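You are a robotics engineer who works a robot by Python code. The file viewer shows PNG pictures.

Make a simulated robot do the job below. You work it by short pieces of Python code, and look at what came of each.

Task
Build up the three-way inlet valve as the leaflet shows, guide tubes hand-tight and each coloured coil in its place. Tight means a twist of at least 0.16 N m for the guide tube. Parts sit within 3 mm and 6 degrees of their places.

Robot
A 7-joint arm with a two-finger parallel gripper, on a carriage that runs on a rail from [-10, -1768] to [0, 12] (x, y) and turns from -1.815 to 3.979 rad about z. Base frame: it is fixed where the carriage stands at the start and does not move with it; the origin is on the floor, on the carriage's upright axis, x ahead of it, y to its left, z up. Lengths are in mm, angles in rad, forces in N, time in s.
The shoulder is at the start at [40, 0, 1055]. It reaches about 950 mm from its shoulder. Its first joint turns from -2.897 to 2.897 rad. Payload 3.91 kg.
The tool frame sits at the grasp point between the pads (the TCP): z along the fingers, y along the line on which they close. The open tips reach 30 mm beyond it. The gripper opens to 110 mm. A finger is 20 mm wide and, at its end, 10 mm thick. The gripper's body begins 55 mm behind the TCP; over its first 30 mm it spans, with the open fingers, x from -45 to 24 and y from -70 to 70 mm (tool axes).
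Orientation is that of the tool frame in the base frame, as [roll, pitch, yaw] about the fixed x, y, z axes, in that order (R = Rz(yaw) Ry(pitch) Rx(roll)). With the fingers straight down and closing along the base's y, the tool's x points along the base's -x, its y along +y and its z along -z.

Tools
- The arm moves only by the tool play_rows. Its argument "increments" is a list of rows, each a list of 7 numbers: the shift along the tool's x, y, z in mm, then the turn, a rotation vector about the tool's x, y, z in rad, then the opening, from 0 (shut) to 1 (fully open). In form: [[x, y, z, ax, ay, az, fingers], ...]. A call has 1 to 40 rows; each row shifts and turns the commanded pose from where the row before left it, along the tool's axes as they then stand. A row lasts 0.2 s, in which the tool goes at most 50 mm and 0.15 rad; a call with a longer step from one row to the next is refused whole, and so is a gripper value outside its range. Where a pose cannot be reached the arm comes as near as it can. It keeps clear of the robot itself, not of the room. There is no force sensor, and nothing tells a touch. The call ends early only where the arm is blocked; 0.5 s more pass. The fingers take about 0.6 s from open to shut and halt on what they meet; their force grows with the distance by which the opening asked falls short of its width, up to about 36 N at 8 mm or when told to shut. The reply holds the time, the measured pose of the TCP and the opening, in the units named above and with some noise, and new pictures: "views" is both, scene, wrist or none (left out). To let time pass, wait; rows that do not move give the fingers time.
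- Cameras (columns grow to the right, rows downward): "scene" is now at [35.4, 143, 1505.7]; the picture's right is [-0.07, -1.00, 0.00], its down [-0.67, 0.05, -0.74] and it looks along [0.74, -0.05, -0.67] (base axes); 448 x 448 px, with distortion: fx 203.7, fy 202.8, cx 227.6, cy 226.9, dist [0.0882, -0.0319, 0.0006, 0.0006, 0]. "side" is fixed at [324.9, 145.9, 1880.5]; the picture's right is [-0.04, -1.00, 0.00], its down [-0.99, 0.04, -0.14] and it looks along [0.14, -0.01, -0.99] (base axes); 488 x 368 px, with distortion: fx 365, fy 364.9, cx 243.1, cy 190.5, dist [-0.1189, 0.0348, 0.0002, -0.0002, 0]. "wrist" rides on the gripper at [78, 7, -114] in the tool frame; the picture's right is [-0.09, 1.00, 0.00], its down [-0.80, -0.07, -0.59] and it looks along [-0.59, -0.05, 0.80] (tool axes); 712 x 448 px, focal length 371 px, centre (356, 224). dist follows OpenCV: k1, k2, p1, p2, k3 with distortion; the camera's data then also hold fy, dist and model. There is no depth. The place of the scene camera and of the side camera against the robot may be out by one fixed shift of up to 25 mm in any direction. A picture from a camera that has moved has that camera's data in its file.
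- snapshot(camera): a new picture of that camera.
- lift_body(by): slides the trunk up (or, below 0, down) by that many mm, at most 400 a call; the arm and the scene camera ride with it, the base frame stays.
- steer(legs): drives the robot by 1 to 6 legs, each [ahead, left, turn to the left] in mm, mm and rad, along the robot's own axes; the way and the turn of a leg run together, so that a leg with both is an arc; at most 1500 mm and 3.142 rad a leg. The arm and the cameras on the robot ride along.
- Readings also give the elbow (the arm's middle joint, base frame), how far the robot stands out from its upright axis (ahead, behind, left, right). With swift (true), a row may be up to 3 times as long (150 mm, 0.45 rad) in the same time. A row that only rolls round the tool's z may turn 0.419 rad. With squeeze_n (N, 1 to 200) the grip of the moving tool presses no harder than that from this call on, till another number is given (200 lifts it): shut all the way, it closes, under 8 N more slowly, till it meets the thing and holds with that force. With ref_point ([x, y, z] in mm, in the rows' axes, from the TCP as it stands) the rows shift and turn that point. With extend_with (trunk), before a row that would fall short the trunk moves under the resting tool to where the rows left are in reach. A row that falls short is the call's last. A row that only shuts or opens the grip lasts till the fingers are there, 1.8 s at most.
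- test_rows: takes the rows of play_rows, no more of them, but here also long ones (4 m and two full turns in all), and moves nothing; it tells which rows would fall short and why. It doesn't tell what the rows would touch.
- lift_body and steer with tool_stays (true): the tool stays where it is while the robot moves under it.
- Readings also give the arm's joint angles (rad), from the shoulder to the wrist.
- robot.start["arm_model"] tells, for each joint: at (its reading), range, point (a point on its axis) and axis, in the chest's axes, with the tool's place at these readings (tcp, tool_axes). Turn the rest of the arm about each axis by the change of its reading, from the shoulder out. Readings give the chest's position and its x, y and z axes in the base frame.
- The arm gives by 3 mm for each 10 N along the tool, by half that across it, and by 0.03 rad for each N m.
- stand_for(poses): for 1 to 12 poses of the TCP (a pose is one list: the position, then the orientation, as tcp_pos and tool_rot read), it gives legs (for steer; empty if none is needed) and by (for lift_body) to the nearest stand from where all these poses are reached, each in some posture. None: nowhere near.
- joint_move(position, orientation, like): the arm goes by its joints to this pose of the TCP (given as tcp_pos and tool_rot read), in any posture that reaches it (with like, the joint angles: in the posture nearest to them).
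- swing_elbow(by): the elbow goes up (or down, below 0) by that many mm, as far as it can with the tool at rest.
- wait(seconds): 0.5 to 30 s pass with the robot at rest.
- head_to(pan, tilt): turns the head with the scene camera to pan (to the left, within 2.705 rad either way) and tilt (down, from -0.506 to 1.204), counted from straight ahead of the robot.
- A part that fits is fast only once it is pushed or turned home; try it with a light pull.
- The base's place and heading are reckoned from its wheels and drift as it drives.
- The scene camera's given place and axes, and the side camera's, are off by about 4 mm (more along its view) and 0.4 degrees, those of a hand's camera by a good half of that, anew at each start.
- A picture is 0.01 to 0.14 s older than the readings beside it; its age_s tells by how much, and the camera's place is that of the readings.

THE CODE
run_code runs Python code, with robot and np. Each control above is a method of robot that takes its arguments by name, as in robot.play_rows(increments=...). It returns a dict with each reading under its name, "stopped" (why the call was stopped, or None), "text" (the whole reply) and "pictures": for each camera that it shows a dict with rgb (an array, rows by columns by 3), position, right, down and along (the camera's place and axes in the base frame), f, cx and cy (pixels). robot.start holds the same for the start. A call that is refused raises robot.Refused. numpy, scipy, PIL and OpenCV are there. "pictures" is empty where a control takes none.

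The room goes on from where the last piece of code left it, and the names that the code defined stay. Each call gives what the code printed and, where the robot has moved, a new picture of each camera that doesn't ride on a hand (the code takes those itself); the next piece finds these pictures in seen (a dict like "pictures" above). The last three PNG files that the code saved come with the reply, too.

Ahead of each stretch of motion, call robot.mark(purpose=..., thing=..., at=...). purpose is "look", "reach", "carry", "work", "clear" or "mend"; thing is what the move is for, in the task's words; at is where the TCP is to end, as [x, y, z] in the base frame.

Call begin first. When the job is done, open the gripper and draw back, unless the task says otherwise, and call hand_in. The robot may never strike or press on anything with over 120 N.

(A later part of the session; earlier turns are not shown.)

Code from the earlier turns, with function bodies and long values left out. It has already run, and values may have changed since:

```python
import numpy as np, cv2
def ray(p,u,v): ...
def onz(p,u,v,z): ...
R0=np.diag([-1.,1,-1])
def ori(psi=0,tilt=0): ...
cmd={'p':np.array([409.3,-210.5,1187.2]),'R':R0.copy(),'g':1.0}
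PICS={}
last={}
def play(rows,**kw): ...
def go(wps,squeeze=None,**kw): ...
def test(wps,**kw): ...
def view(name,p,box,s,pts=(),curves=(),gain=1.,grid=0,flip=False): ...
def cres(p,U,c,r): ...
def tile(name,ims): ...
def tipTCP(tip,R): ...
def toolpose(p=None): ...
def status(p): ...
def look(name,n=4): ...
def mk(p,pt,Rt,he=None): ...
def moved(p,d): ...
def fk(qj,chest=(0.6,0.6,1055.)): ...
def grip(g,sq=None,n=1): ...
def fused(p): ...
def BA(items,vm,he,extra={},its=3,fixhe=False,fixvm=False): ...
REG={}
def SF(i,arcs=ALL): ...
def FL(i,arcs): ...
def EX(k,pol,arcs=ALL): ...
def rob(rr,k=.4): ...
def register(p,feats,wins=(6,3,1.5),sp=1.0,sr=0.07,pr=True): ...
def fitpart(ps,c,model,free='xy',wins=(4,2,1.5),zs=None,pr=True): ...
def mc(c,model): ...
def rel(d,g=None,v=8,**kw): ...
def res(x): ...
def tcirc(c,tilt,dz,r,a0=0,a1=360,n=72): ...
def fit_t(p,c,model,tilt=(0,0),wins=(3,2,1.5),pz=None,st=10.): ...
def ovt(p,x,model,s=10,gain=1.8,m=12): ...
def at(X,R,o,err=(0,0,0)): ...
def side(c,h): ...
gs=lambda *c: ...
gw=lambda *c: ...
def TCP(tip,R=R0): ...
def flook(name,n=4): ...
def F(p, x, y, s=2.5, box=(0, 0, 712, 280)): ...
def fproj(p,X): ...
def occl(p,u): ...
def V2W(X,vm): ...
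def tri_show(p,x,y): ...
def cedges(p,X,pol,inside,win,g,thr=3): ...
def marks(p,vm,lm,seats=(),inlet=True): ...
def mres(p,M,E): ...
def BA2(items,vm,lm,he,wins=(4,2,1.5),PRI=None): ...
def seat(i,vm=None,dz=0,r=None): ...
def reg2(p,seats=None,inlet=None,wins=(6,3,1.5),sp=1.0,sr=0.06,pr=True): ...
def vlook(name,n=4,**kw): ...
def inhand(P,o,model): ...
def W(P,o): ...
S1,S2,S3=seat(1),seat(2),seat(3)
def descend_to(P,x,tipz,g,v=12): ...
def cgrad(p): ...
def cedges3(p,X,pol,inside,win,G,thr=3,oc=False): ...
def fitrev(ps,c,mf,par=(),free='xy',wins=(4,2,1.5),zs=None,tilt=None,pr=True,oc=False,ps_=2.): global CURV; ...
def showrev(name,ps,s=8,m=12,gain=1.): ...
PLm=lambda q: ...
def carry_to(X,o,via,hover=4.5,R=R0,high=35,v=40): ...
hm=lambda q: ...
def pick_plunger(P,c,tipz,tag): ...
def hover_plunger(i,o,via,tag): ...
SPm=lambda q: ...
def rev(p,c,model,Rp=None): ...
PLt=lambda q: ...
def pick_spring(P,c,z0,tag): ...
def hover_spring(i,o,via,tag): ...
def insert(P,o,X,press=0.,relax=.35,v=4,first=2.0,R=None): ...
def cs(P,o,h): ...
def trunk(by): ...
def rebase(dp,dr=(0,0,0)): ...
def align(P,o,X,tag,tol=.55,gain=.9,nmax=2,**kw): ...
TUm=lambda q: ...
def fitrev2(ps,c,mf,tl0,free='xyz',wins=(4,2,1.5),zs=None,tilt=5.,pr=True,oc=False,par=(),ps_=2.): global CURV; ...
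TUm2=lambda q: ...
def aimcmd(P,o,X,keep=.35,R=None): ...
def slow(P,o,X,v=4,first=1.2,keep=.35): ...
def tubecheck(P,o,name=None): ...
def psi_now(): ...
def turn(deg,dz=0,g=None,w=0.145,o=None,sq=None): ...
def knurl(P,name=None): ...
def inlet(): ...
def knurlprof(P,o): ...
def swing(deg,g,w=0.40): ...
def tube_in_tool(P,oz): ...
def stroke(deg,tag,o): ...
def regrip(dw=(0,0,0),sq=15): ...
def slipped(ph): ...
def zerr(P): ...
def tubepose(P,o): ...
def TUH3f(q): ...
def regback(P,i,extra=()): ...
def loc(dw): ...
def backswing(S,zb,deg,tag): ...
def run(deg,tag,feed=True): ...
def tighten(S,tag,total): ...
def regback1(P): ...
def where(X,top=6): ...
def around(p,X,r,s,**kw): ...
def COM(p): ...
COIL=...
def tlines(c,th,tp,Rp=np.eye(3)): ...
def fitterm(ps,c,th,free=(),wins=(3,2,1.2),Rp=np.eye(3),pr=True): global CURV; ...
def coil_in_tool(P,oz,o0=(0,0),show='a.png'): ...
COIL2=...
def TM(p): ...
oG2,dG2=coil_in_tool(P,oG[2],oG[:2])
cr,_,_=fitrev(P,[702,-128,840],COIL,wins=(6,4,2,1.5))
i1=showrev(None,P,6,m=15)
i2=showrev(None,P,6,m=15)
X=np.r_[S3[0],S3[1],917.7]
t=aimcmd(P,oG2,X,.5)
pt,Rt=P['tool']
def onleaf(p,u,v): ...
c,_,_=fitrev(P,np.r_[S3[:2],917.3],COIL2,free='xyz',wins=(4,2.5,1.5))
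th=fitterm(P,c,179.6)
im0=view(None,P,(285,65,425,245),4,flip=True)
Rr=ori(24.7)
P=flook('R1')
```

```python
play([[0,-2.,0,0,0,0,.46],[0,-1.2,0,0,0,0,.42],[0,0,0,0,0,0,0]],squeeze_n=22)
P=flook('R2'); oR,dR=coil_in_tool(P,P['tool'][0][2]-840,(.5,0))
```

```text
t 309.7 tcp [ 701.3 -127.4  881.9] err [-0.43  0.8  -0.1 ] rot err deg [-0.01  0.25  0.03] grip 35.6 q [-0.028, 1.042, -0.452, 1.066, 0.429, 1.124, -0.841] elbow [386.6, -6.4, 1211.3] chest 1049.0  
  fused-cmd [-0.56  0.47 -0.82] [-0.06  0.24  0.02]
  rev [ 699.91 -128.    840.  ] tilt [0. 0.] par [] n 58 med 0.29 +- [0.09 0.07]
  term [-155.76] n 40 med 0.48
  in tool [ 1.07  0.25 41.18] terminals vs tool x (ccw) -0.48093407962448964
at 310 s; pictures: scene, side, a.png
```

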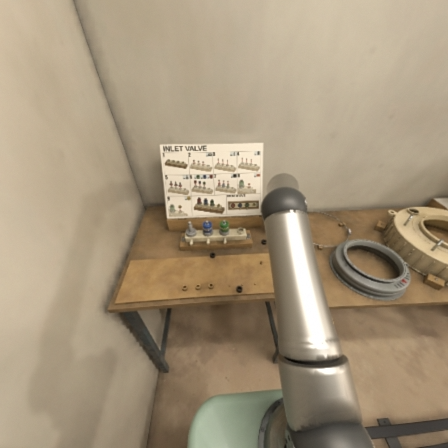

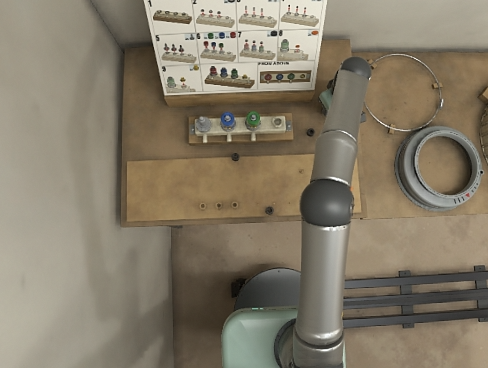

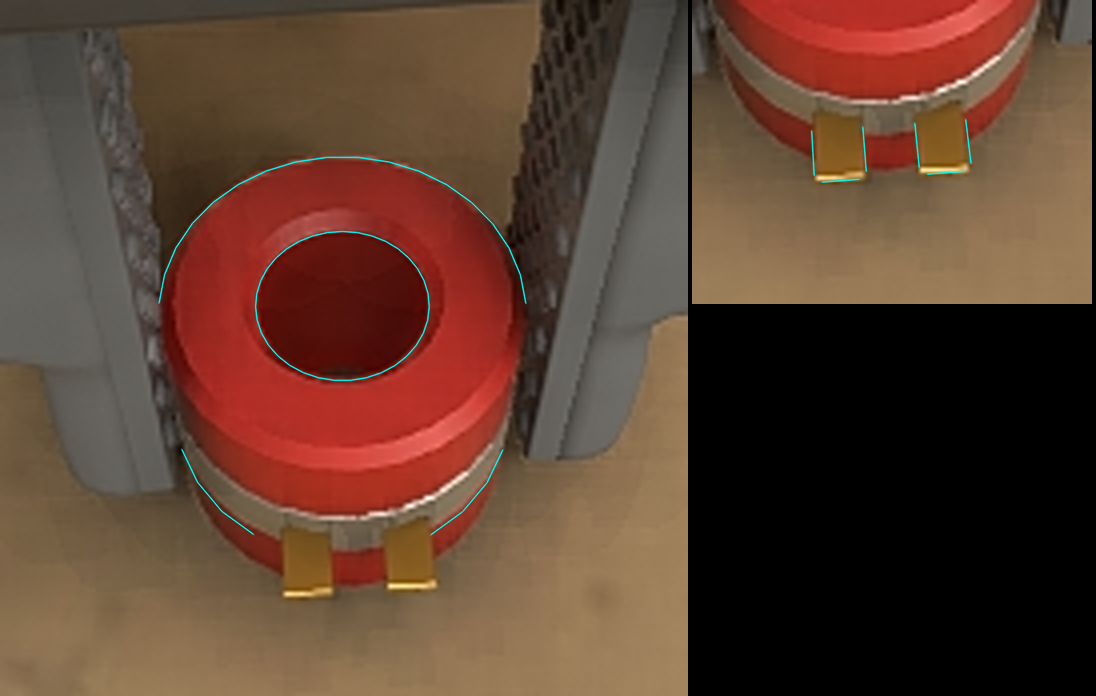

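```python
pt,Rt=P['tool']; c,_,_=fitrev(P,pt+Rt@oR,COIL2+COIL[:1],free='xyz',wins=(3,2,1.5)); print(Rt.T@(c-pt))
oR=(oR+Rt.T@(c-pt))/2
RC=ori(-0.39-dR); X=np.r_[S1[:2],956.5]
robot.mark(purpose='carry',thing='red coil',at=[float(v) for v in at([X[0],X[1],917.6],RC,oR)])
go([(cmd['p']+[-2,0,70],None,0),(at([660,10,992],ori(8),oR),ori(8),0),(at([X[0],X[1],992],RC,oR),RC,0),(at([X[0],X[1],968],RC,oR),RC,0,12),(at(X,RC,oR),RC,0,6)],blend=30)
P=vlook('R3'); oR2,dR2=coil_in_tool(P,oR[2],oR[:2])
pt,Rt=P['tool']; c,_,_=fitrev(P,pt+Rt@oR,COIL2+COIL[:1],free='xyz',wins=(3,2,1.5)); print(Rt.T@(c-pt))
print('off',W(P,oR2)-X)
view('c.png',P,(0,0,712,280),2,flip=True);
```

```text
rev [ 700.8  -127.75  838.85] tilt [0. 0.] par [] n 117 med 0.23 +- [0.18 0.07 0.34]
[ 0.16  0.1  42.33]
t 313.7 tcp [653.2 243.3 996.5] err [ 1.31 -2.31 -1.76] rot err deg [0.44 0.   0.17] grip 35.6 q [-0.651, 0.89, -0.565, 1.061, 0.454, 1.304, 0.138] elbow [302.7, 174.4, 1263.8] chest 1049.0  
  reg d [-0.1  -0.52 -0.13 -0.    0.   -0.02] n 104 med 0.14 tool [652.38 243.88 996.2 ] -cmd [ 0.49 -1.73 -2.06] rot-cmd [0.35 0.11 0.14]
  rev [651.53 244.13 954.44] tilt [0. 0.] par [] n 58 med 0.33 +- [0.09 0.07]
  term [-180.79] n 36 med 0.62
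  in tool [ 0.77  0.   41.76] terminals vs tool x (ccw) -1.0137174382633702
  rev [652.16 244.12 953.66] tilt [0. 0.] par [] n 121 med 0.23 +- [0.18 0.05 0.34]
[ 0.14 -0.02 42.54]
off [ 0.26 -1.65 -2.06]
at 314 s; pictures: scene, side, a.png, c.png
```

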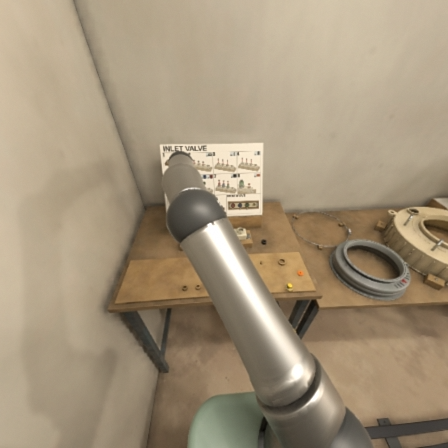

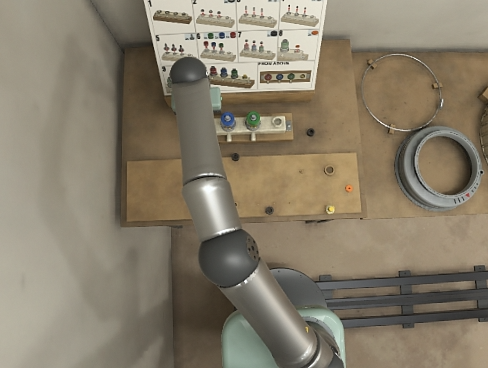

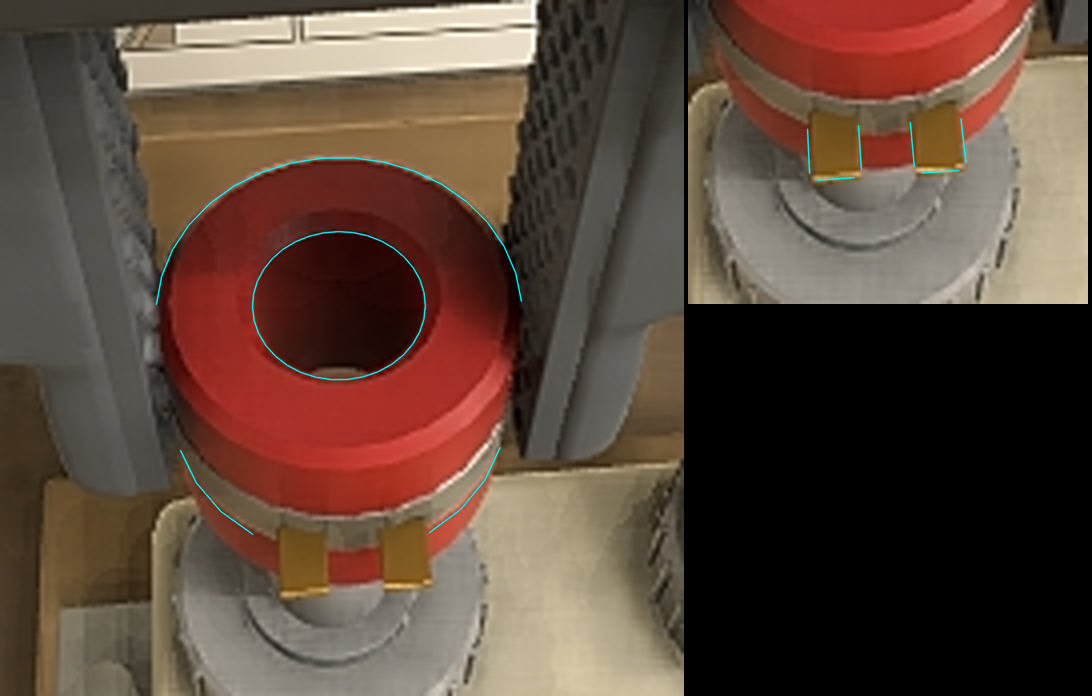

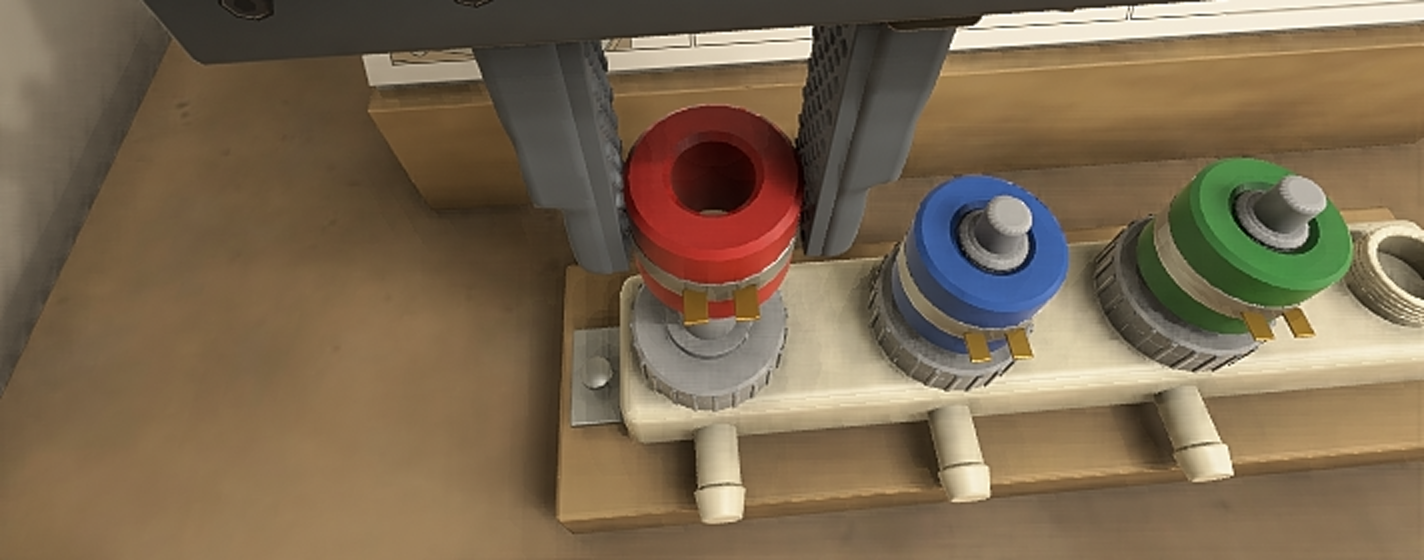

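```python
oR3=np.array([.55,0,42.])
X=np.r_[S1[0],S1[1],917.6]
t=aimcmd(P,oR3,X,.5); print(t-cmd['p'])
go([(np.r_[t[:2],cmd['p'][2]-2],None,0,2.5),(np.r_[t[:2],cmd['p'][2]-8],None,0,3.5),(t+[0,0,4],None,0,6),(t,None,0,2.5)],blend=1.)
P=vlook('R4'); pt,Rt=P['tool']
c,_,_=fitrev(P,pt+Rt@oR3,COIL2,free='xyz',wins=(4,2.5,1.5)); print(c,Rt.T@(c-pt)); th=fitterm(P,c,179.6)
tile('a.png',[view(None,REG[k],(295,65,415,245),4.2,flip=True,grid=0) for k in ('R3','R4')])
```

```text
[ -0.28   0.93 -37.53]
t 315.7 tcp [651.9 245.7 959.5] err [ 0.29 -0.85 -1.23] rot err deg [0.44 0.   0.29] grip 35.6 q [-0.653, 0.92, -0.548, 1.107, 0.461, 1.229, 0.129] elbow [307.0, 179.9, 1254.9] chest 1049.0  
  reg d [-0.06 -0.19  0.36  0.    0.   -0.03] n 79 med 0.17 tool [651.73 245.44 960.16] -cmd [ 0.12 -1.11 -0.57] rot-cmd [0.28 0.07 0.13]
  rev [651.53 245.68 917.52] tilt [0. 0.] par [] n 86 med 0.30 +- [0.22 0.06 0.45]
[651.53 245.68 917.52] [ 0.15  0.04 42.64]
  term [179.68] n 41 med 0.51
at 316 s; pictures: scene, side, a.png
```

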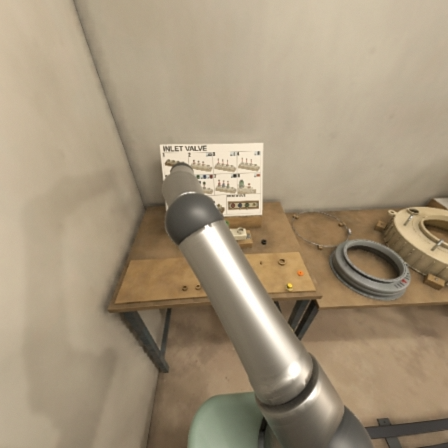

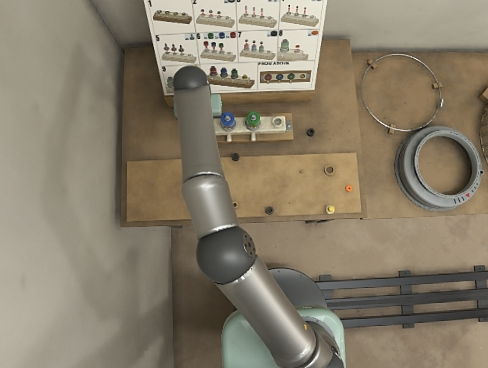

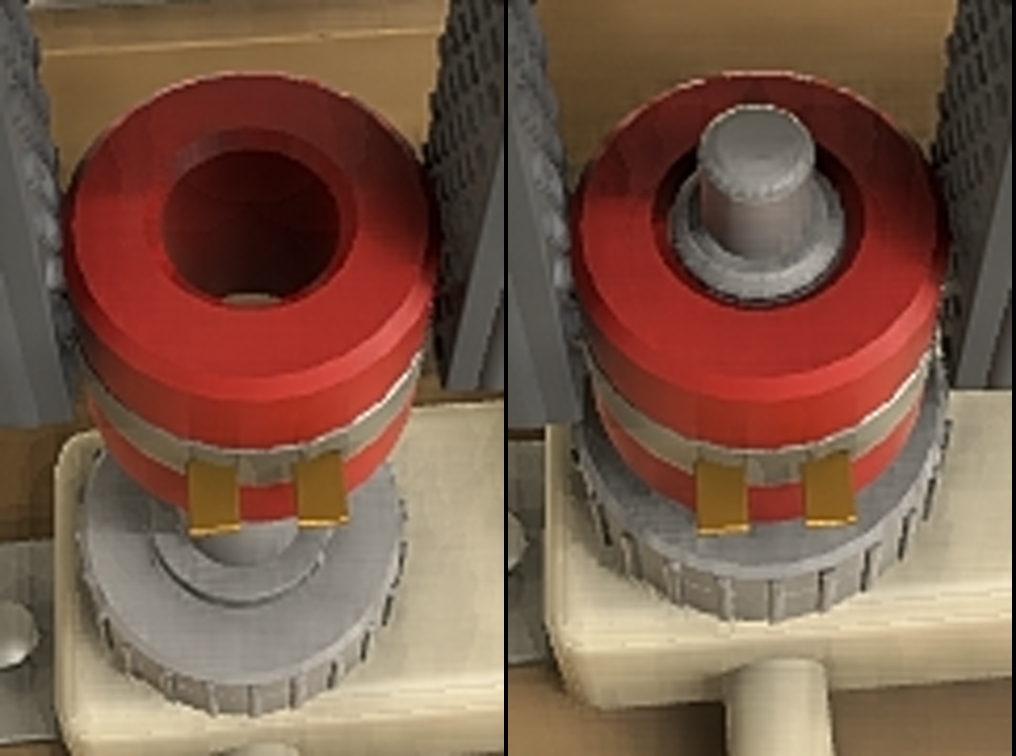

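```python
for n,X in [('cap2',[569,162,852]),('cap3',[636,-63,845]),('cap1',[410,72,852])]: print(n,where(X,10))
tile('a.png',[around(REG[k],[636,-63,845],42,6) for k in ['R1','R2','Q4']])
tile('b.png',[around(REG[k],[569,162,852],36,6) for k in ['H1','K21','K1','K14']])
tile('c.png',[view(None,PICS['L1'],(215,70,260,110),14,flip=True),view(None,PICS['L1'],(170,15,215,75),9,flip=True)])
```

```text
cap2 [(174, 'Q1', [573.0, 81.0]), (174, 'Q2', [573.0, 81.0]), (195, 'H3', [513.0, 234.0]), (196, 'H2', [513.0, 234.0]), (207, 'H1', [504.0, 210.0]), (219, 'K20', [537.0, 51.0]), (219, 'K21', [537.0, 49.0]), (224, 'K19_1', [539.0, 85.0]), (225, 'K1', [197.0, 217.0]), (227, 'K19_4', [171.0, 99.0])]
cap3 [(174, 'R1', [559.0, 70.0]), (175, 'R2', [570.0, 69.0]), (278, 'K16_0', [47.0, 120.0]), (278, 'K19_2', [47.0, 120.0]), (279, 'K13_0', [47.0, 120.0]), (281, 'B2', [51.0, 114.0]), (281, 'K7', [51.0, 116.0]), (284, 'K13_3', [636.0, 164.0]), (284, 'K19_5', [635.0, 166.0]), (285, 'K16_3', [634.0, 165.0])]
cap1 []
at 316 s; pictures: a.png, b.png, c.png
```

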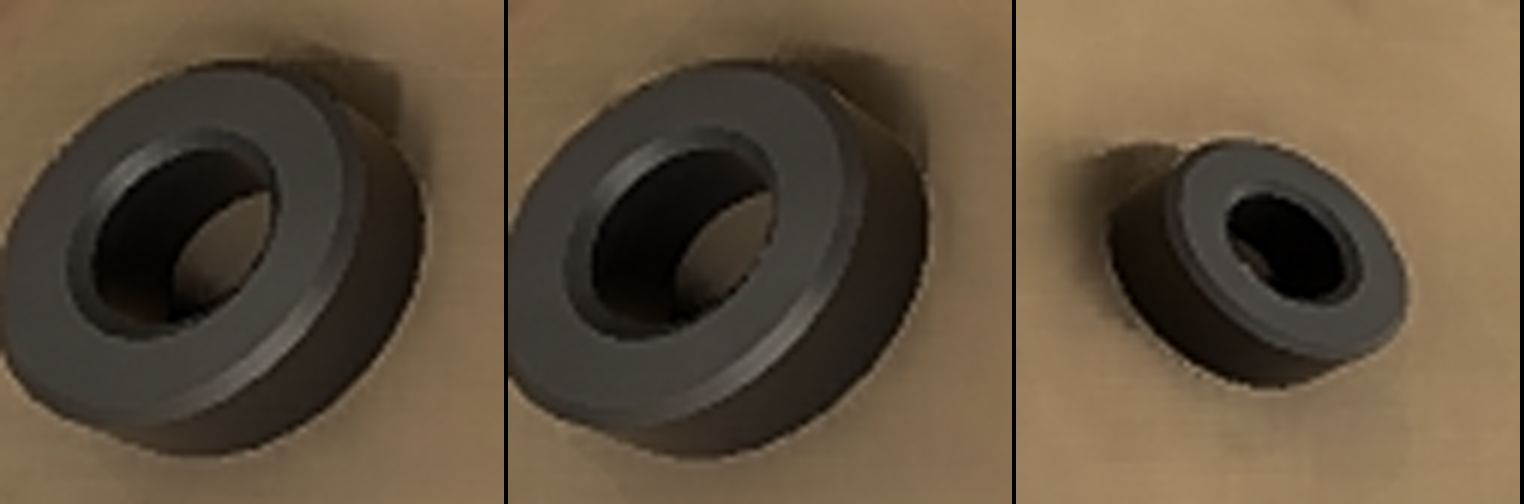

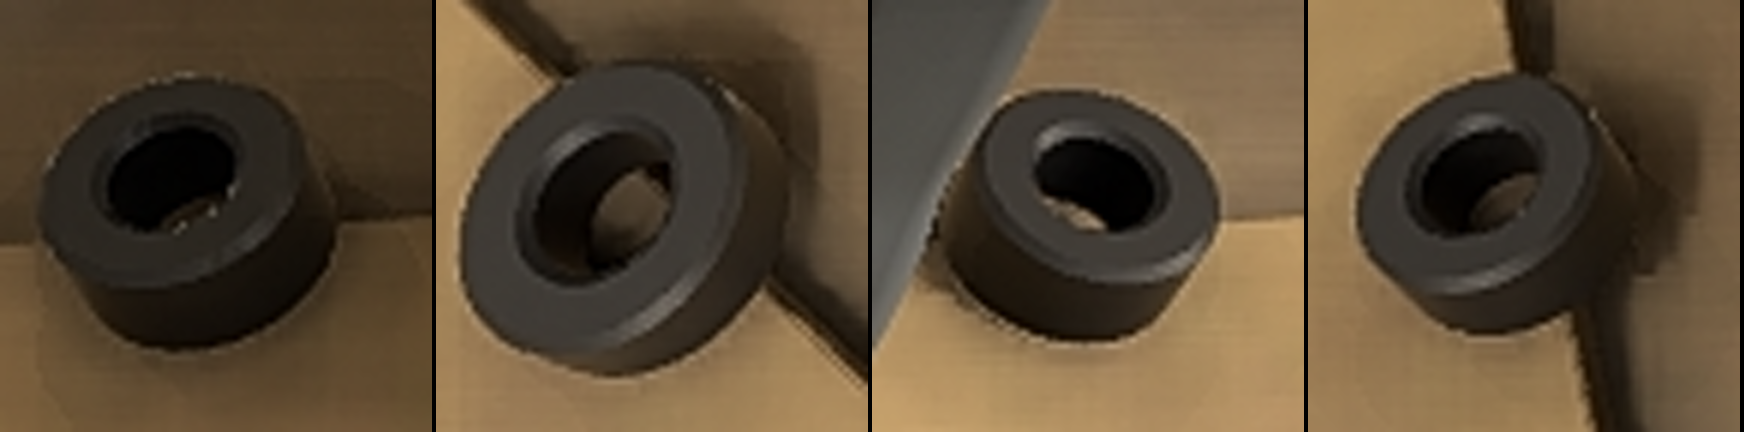

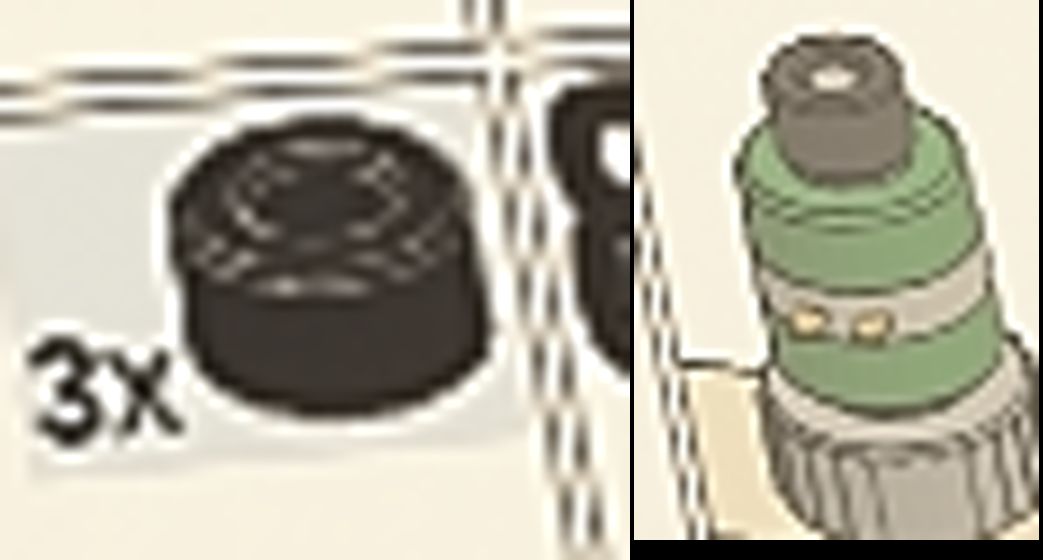

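```python
def CAPM(p):
    ro,H,rb,zb=p
    return [('c',H-1,ro,100,260,1),('s',2,H-2,ro,1),('c',zb,ro,-70,70,1),('c',H-1,rb,-180,180,1),('c',H-1,ro,-60,60,-1)]
ps=[REG[k] for k in ['H1','K21','K1','K14','Q1']]
c2,par,tl=fitrev(ps,[569,162,847],CAPM,par=[11,12,5.6,1],wins=(5,3,2,1.5),tilt=10); showrev('a.png',ps,4.5,m=6)
ps=[REG[k] for k in ['R1','R2','Q3','Q4']]
c3,par,tl=fitrev(ps,[636,-63,840],CAPM,par=[11,12,5.6,1],wins=(7,4,2,1.5)); showrev('b.png',ps,4.5,m=6)
```

```text
rev [567.63 163.15 847.  ] tilt [1.64 2.83] par [10.72 12.31  5.29  1.12] n 365 med 0.46 +- [0.09 0.1  0.55 0.56 0.04 0.08 0.05 0.19]
  rev [634.87 -61.31 840.  ] tilt [0. 0.] par [10.89 10.8   5.4  -0.03] n 350 med 0.23 +- [0.03 0.04 0.03 0.06 0.04 0.15]
at 316 s; pictures: a.png, b.png
```

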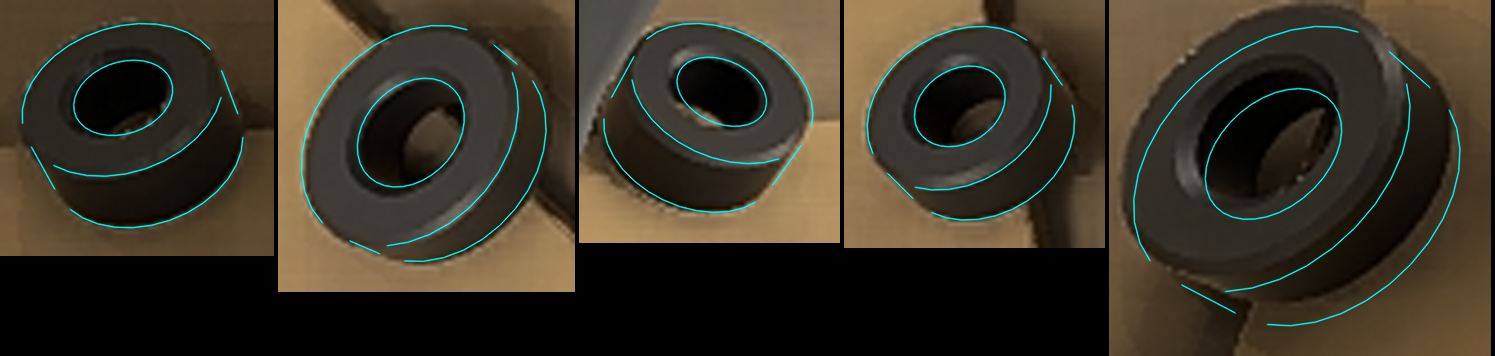

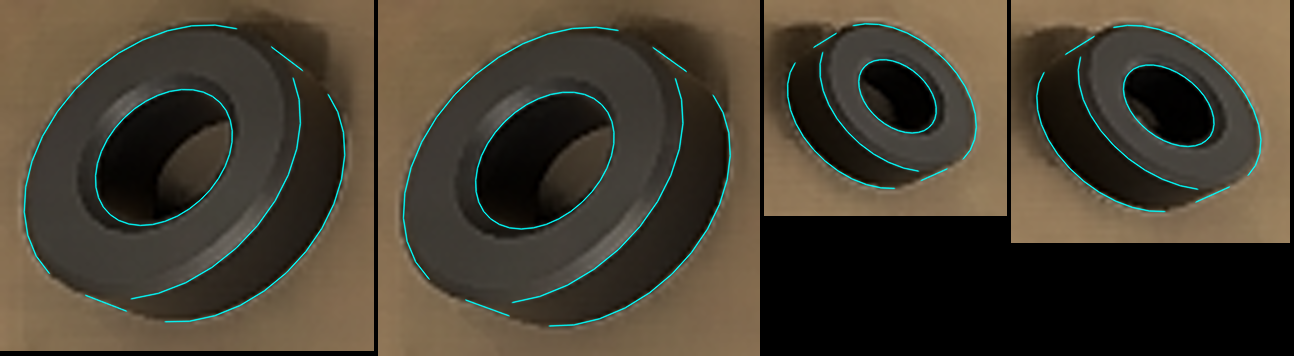

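```python
CAP=[('c',11.1,10.85,100,260,1),('s',2,10,10.85,1),('c',1.0,10.85,-70,70,1),('c',11.1,5.38,-180,180,1),('c',11.1,10.85,-60,60,-1)]
robot.mark(purpose='clear',thing='red coil',at=[651,246,1012])
grip(.48)
P=vlook('R5'); c,_,_=fitrev(P,np.r_[S1[:2],917.3],COIL2,free='xyz',wins=(4,2.5,1.5)); th=fitterm(P,c,179.6)
im0=view(None,P,(285,65,425,245),4,flip=True)
assert abs(th-179.6)<3 and abs(c[2]-917.5)<1.5
c2=np.array([568,163,847.])
robot.mark(purpose='reach',thing='cap',at=[568,163,880])
go([(np.r_[cmd['p'][:2],1012],None,.48),(TCP([c2[0]+2,c2[1]+6,972]),R0,.36),(TCP([c2[0],c2[1],880]),R0,.34),(TCP([c2[0],c2[1],853]),R0,.34,9)])
P=flook('T1'); c,_,tl=fitrev(P,c2,CAP,wins=(6,4,2,1.5),tilt=10); i1=showrev(None,P,6,m=35)
c_,_,tl=fitrev(P,c,CAP,free='xyz',wins=(2,1.5))
pt,Rt=P['tool']; print('in tool',Rt.T@(c-pt),Rt.T@(c_-pt))
tile('a.png',[im0]+i1)
```

```text
t 316.3 tcp [652.8 245.1 958.4] err [ 1.19 -1.45 -2.33] rot err deg [0.44 0.   0.29] grip 53.2 q [-0.653, 0.92, -0.546, 1.108, 0.461, 1.227, 0.129] elbow [307.6, 177.7, 1255.0] chest 1049.0  
  reg d [-0.38 -0.41  0.1   0.    0.   -0.03] n 79 med 0.15 tool [651.65 245.44 959.15] -cmd [ 0.04 -1.11 -1.58] rot-cmd [0.31 0.07 0.14]
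  rev [651.76 245.7  917.14] tilt [0. 0.] par [] n 95 med 0.33 +- [0.21 0.06 0.41]
  term [179.76] n 41 med 0.51
t 319.1 tcp [568.8 162.8 880.6] err [ 0.8 -0.2 -2.4] rot err deg [0.21 0.23 0.38] grip 38.4 q [-0.681, 0.775, -0.546, 1.663, 0.508, 0.853, -0.086] elbow [276.6, 166.3, 1297.4] chest 1048.9  
  fused-cmd [ 0.3  -0.37 -2.5 ] [0.16 0.22 0.25]
  rev [568.52 162.59 847.  ] tilt [-1.44  0.6 ] par [] n 76 med 0.31 +- [0.17 0.17 0.91 1.06]
  rev [569.03 162.45 845.53] tilt [0. 0.] par [] n 79 med 0.32 +- [0.38 0.08 0.72]
in tool [-0.35 -0.14 33.5 ] [-0.86 -0.29 34.97]
at 319 s; pictures: scene, side, a.png
```

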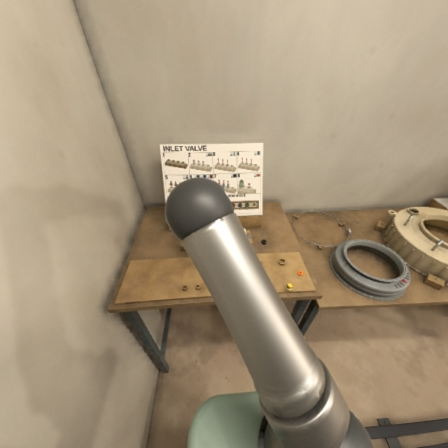

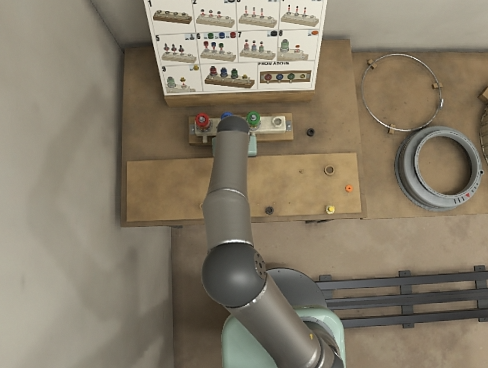

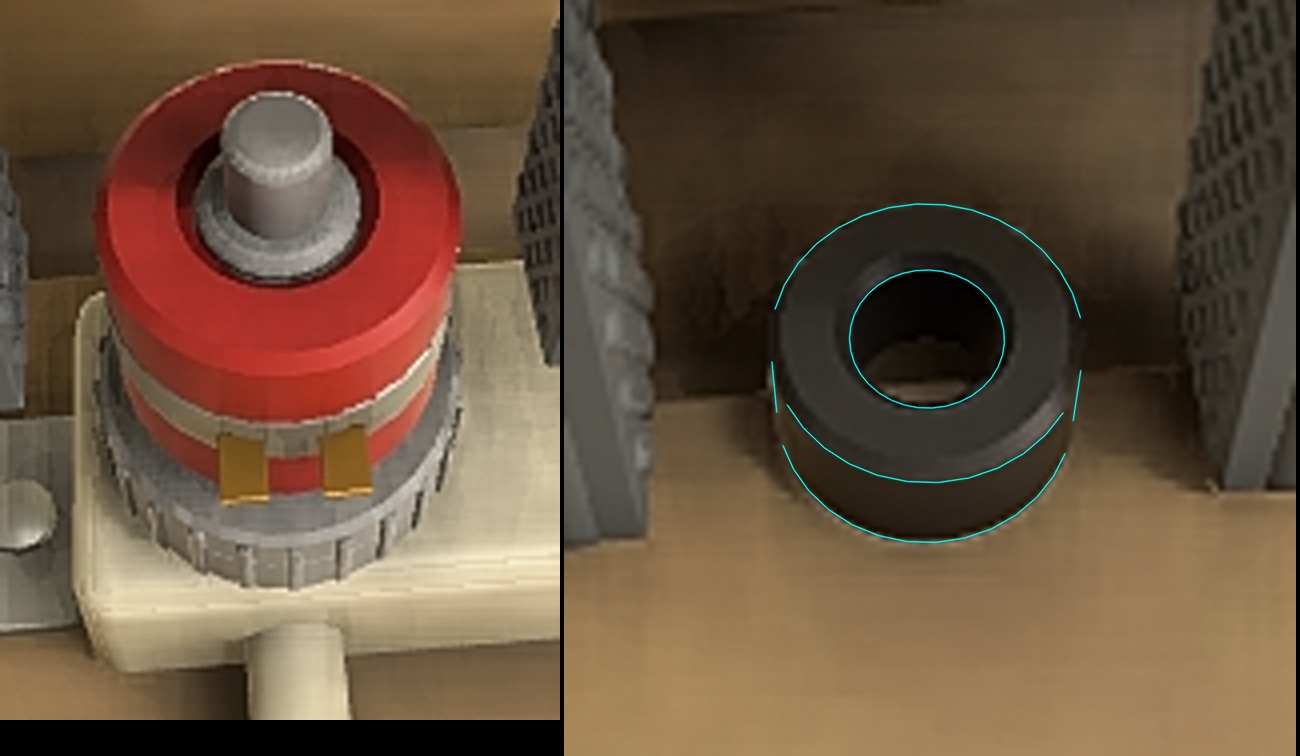

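```python
grip(0,32)
def cap_in_tool(P,o0,show='a.png'):
    pt,Rt=P['tool']; M=[CAP[0],CAP[2],CAP[3],CAP[4]]
    c,_,tl=fitrev(P,pt+Rt@np.array(o0),M,wins=(3,2,1.5),tilt=10); ims=showrev(None,P,7,m=25)
    c2_,_,_=fitrev(P,c,M,wins=(2,1.5),pr=False)
    o=Rt.T@(c2_-pt); print('  in tool',o,'with tilt',Rt.T@(c-pt))
    if show: tile(show,ims)
    return o
P=flook('T2'); oC=cap_in_tool(P,[-.35,0,33.7],None)
assert 20<last['grip_width']<23
X=np.r_[S1[:2],966.]
robot.mark(purpose='carry',thing='cap',at=[float(v) for v in at([X[0],X[1],950.6],R0,oC)])
go([(at([c2[0],c2[1]+5,975],R0,oC),None,0),(at([X[0],X[1],995],R0,oC),R0,0),(at([X[0],X[1],974],R0,oC),R0,0,10),(at(X,R0,oC),R0,0,4)],blend=35)
P=vlook('T3'); oC2=cap_in_tool(P,oC); print('off',W(P,oC2)-X)
view('c.png',P,(0,0,712,280),2,flip=True);
```

```text
t 320.1 tcp [568.8 162.8 880.8] err [ 0.8 -0.2 -2.2] rot err deg [0.21 0.17 0.38] grip 20.9 q [-0.681, 0.773, -0.546, 1.663, 0.508, 0.853, -0.086] elbow [276.6, 166.3, 1297.4] chest 1048.8  
  fused-cmd [ 0.44 -0.27 -1.98] [0.19 0.16 0.25]
  rev [568.75 162.83 847.32] tilt [-1.49  0.24] par [] n 68 med 0.31 +- [0.17 0.24 0.95 1.55]
  in tool [-0.18 -0.06 33.7 ] with tilt [-0.41 -0.01 33.7 ]
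t 322.9 tcp [650.9 244.9 998.8] err [-0.19 -0.94 -0.9 ] rot err deg [0.21 0.23 0.38] grip 20.9 q [-0.656, 0.885, -0.569, 1.063, 0.45, 1.311, 0.141] elbow [303.7, 177.4, 1267.4] chest 1048.8  
  reg d [-0.19  0.3  -0.25  0.01  0.   -0.01] n 108 med 0.14 tool [650.46 245.26 998.64] -cmd [-0.63 -0.59 -1.06] rot-cmd [0.15 0.22 0.22]
  rev [650.59 245.4  964.94] tilt [-0.47  1.7 ] par [] n 56 med 0.44 +- [0.2  0.31 1.04 1.9 ]
  in tool [-0.13 -0.03 33.7 ] with tilt [-0.26  0.05 33.7 ]
off [-0.81 -0.47 -1.06]
at 323 s; pictures: scene, side, a.png, c.png
```

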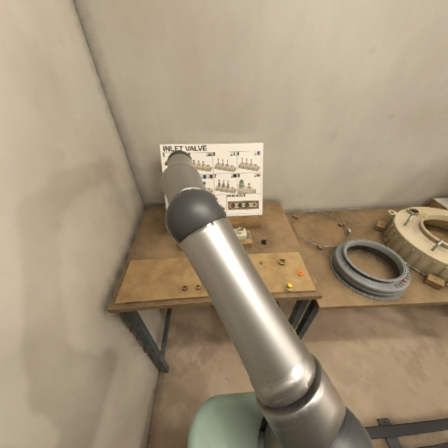

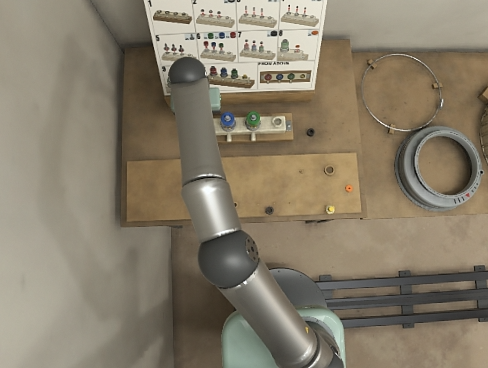

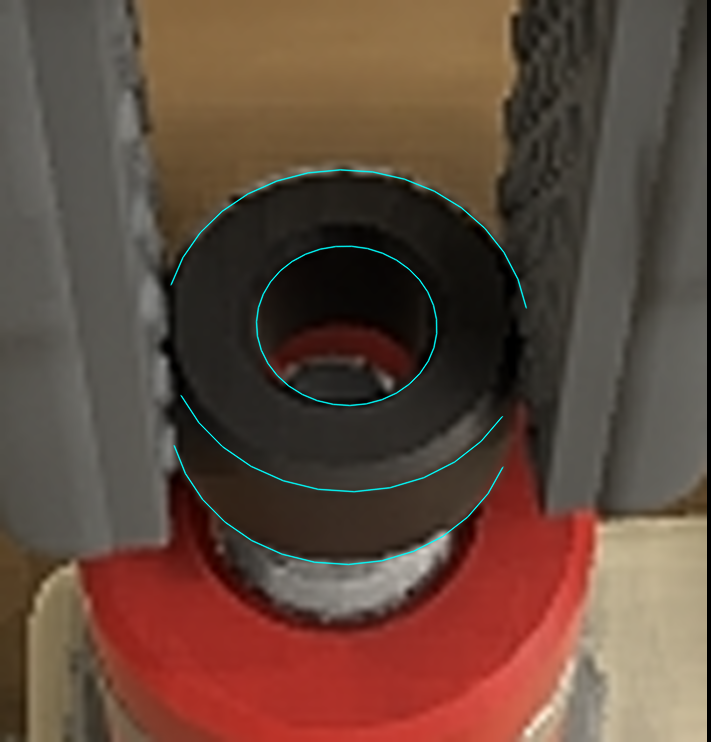

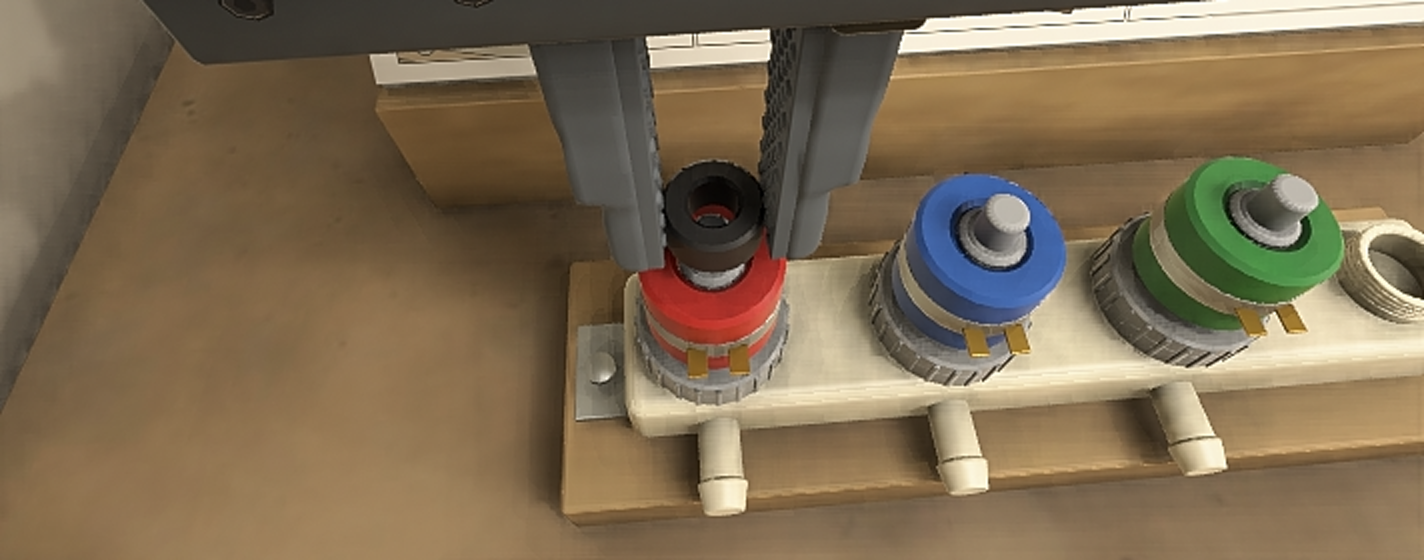

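```python
X=np.r_[S1[0],S1[1],951.5]
t=aimcmd(P,oC2,X,.5); print(t-cmd['p'])
go([(np.r_[t[:2],cmd['p'][2]-1.2],None,0,2),(t,None,0,2.5)],blend=.8)
P=vlook('T4'); o4=cap_in_tool(P,oC2,None); print('cap',W(P,o4),'off',W(P,o4)-X)
tile('a.png',[view(None,REG[k],(305,85,405,215),5,flip=True,gain=1.3) for k in ('T3','T4')])
```

```text
[  0.45   0.33 -13.87]
t 324.5 tcp [652.  246.1 985.8] err [ 0.46 -0.07 -0.03] rot err deg [0.21 0.17 0.38] grip 20.9 q [-0.654, 0.899, -0.562, 1.075, 0.454, 1.285, 0.138] elbow [304.6, 178.4, 1259.0] chest 1048.9  
  reg d [-0.32  0.32 -0.29  0.    0.    0.  ] n 95 med 0.15 tool [651.3  245.65 985.  ] -cmd [-0.24 -0.52 -0.83] rot-cmd [0.14 0.21 0.23]
  rev [651.45 245.8  951.3 ] tilt [-0.87 -0.  ] par [] n 62 med 0.41 +- [0.18 0.27 1.04 1.62]
  in tool [-0.12  0.05 33.7 ] with tilt [-0.27  0.06 33.7 ]
cap [651.3  245.78 951.3 ] off [ 0.02 -0.   -0.2 ]
at 324 s; pictures: scene, side, a.png
```

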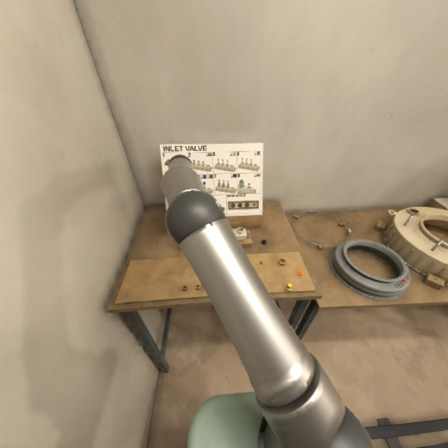

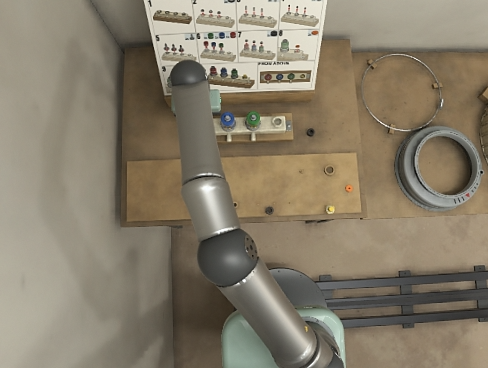

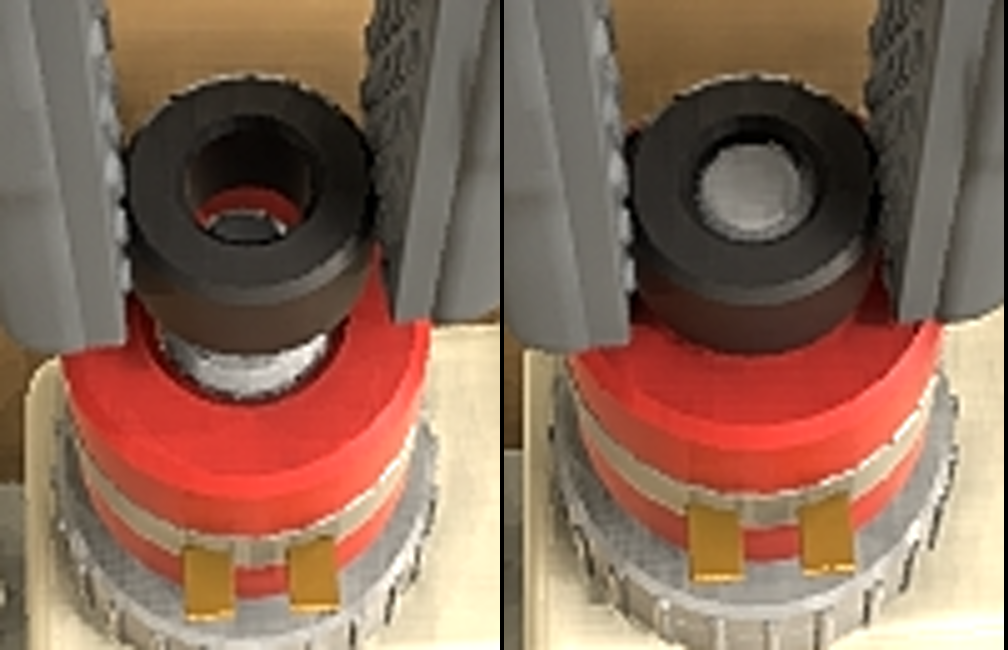

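```python
robot.mark(purpose='work',thing='cap',at=[651,246,984])
z0=cmd['p'][2]
rel([0,0,-7],v=2.5)
P=vlook('T5'); o5=cap_in_tool(P,oC2,None); print('cap',W(P,o5))
tile('a.png',[view(None,REG[k],(305,85,405,215),5,flip=True,gain=1.3) for k in ('T4','T5')])
```

```text
t 325.2 tcp [651.8 246.  985.8] err [ 0.26 -0.17  6.97] rot err deg [0.32 0.   0.32] grip 20.9 q [-0.654, 0.899, -0.56, 1.077, 0.454, 1.279, 0.138] elbow [304.6, 178.4, 1259.0] chest 1049.6  
  reg d [-0.51 -0.29  0.9  -0.01  0.01  0.02] n 93 med 0.15 tool [651.26 245.54 985.04] -cmd [-0.28 -0.63  6.21] rot-cmd [0.24 0.05 0.25]
  rev [651.53 245.63 951.34] tilt [-0.91 -0.22] par [] n 58 med 0.23 +- [0.17 0.25 0.96 1.49]
  in tool [-0.13 -0.02 33.7 ] with tilt [-0.3  -0.05 33.7 ]
cap [651.36 245.67 951.34]
at 325 s; pictures: scene, side, a.png
```

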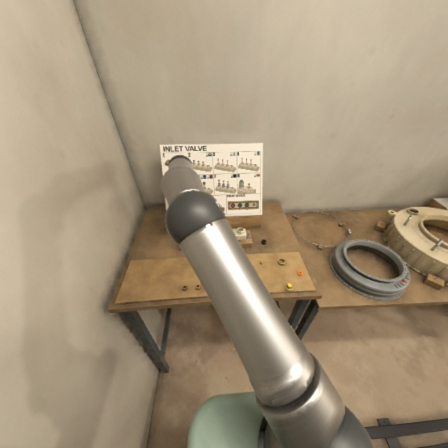

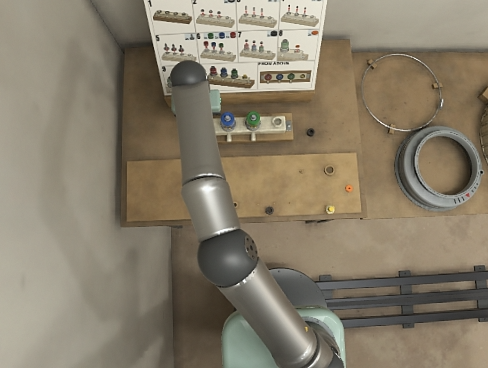

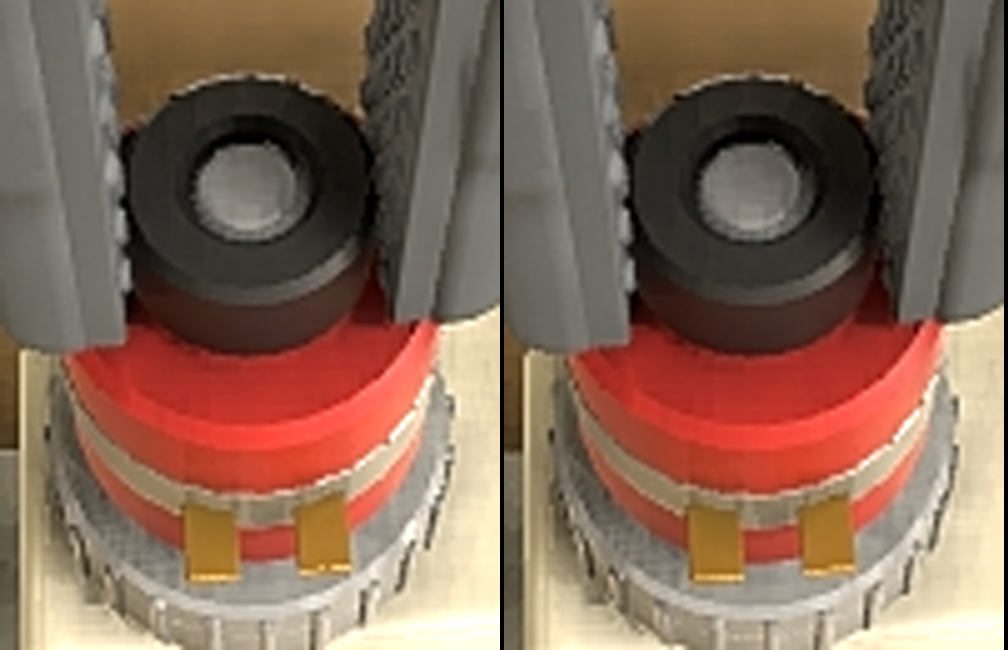

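```python
rel([0,0,9.3],v=3.5)
P=vlook('T6'); o6=cap_in_tool(P,oC2,None); print('cap',W(P,o6))
tile('a.png',[view(None,REG[k],(305,85,405,215),5,flip=True,gain=1.3) for k in ('T5','T6')])
```

```text
t 326.0 tcp [652.1 246.1 985.8] err [ 0.56 -0.07 -2.33] rot err deg [0.15 0.4  0.32] grip 20.9 q [-0.653, 0.901, -0.559, 1.07, 0.45, 1.288, 0.14] elbow [308.2, 175.3, 1256.4] chest 1047.8  
  reg d [-0.44 -0.23  0.29 -0.01  0.01  0.03] n 95 med 0.15 tool [651.34 245.65 985.2 ] -cmd [-0.2  -0.52 -2.93] rot-cmd [0.06 0.32 0.3 ]
  rev [651.44 245.39 951.5 ] tilt [-0.89 -2.76] par [] n 60 med 0.37 +- [0.19 0.25 1.07 1.45]
  in tool [-0.15  0.05 33.7 ] with tilt [-0.29 -0.3  33.7 ]
cap [651.3  245.74 951.5 ]
at 326 s; pictures: scene, side, a.png
```

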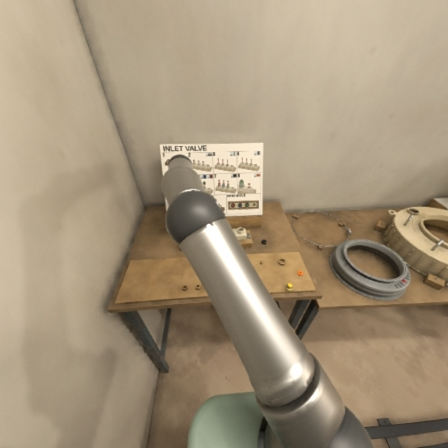

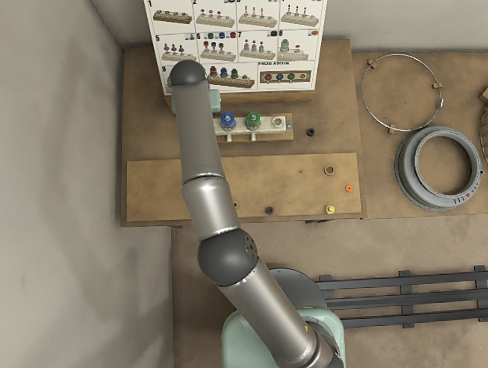

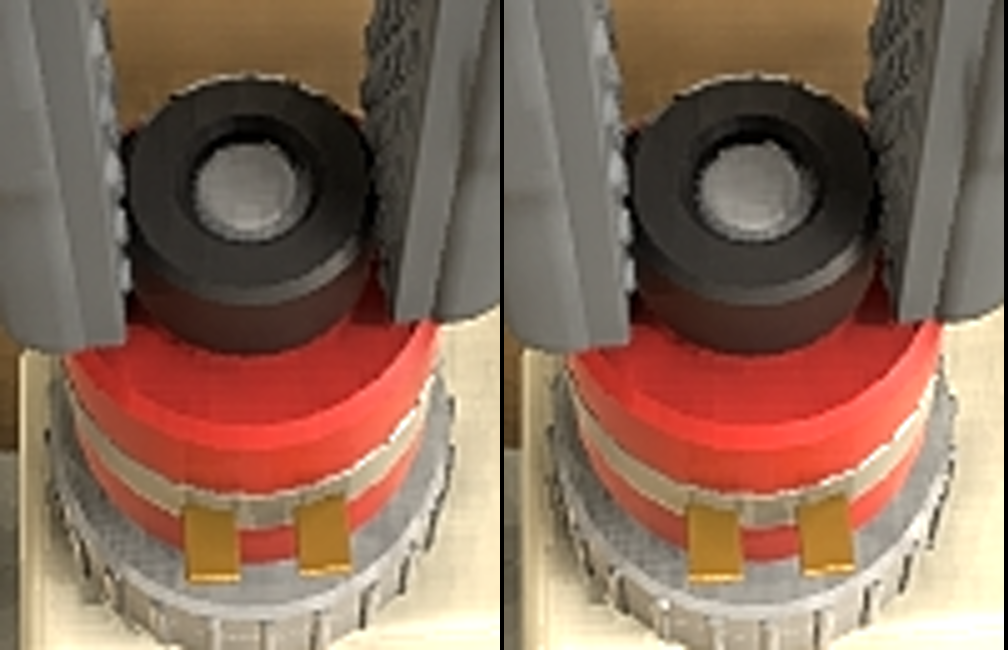

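```python
c1=np.array([410.3,72.,847])
wps=[(np.r_[cmd['p'][:2],1014],None,.34),(TCP([c1[0]+12,c1[1]+10,930]),R0,.35),(TCP([c1[0],c1[1],882]),R0,.35),(TCP([c1[0],c1[1],856]),R0,.35,9)]
test(wps,start=dict(cmd,g=.34))
```

```text
14 every row is in reach
at 326 s; pictures: scene, side
```

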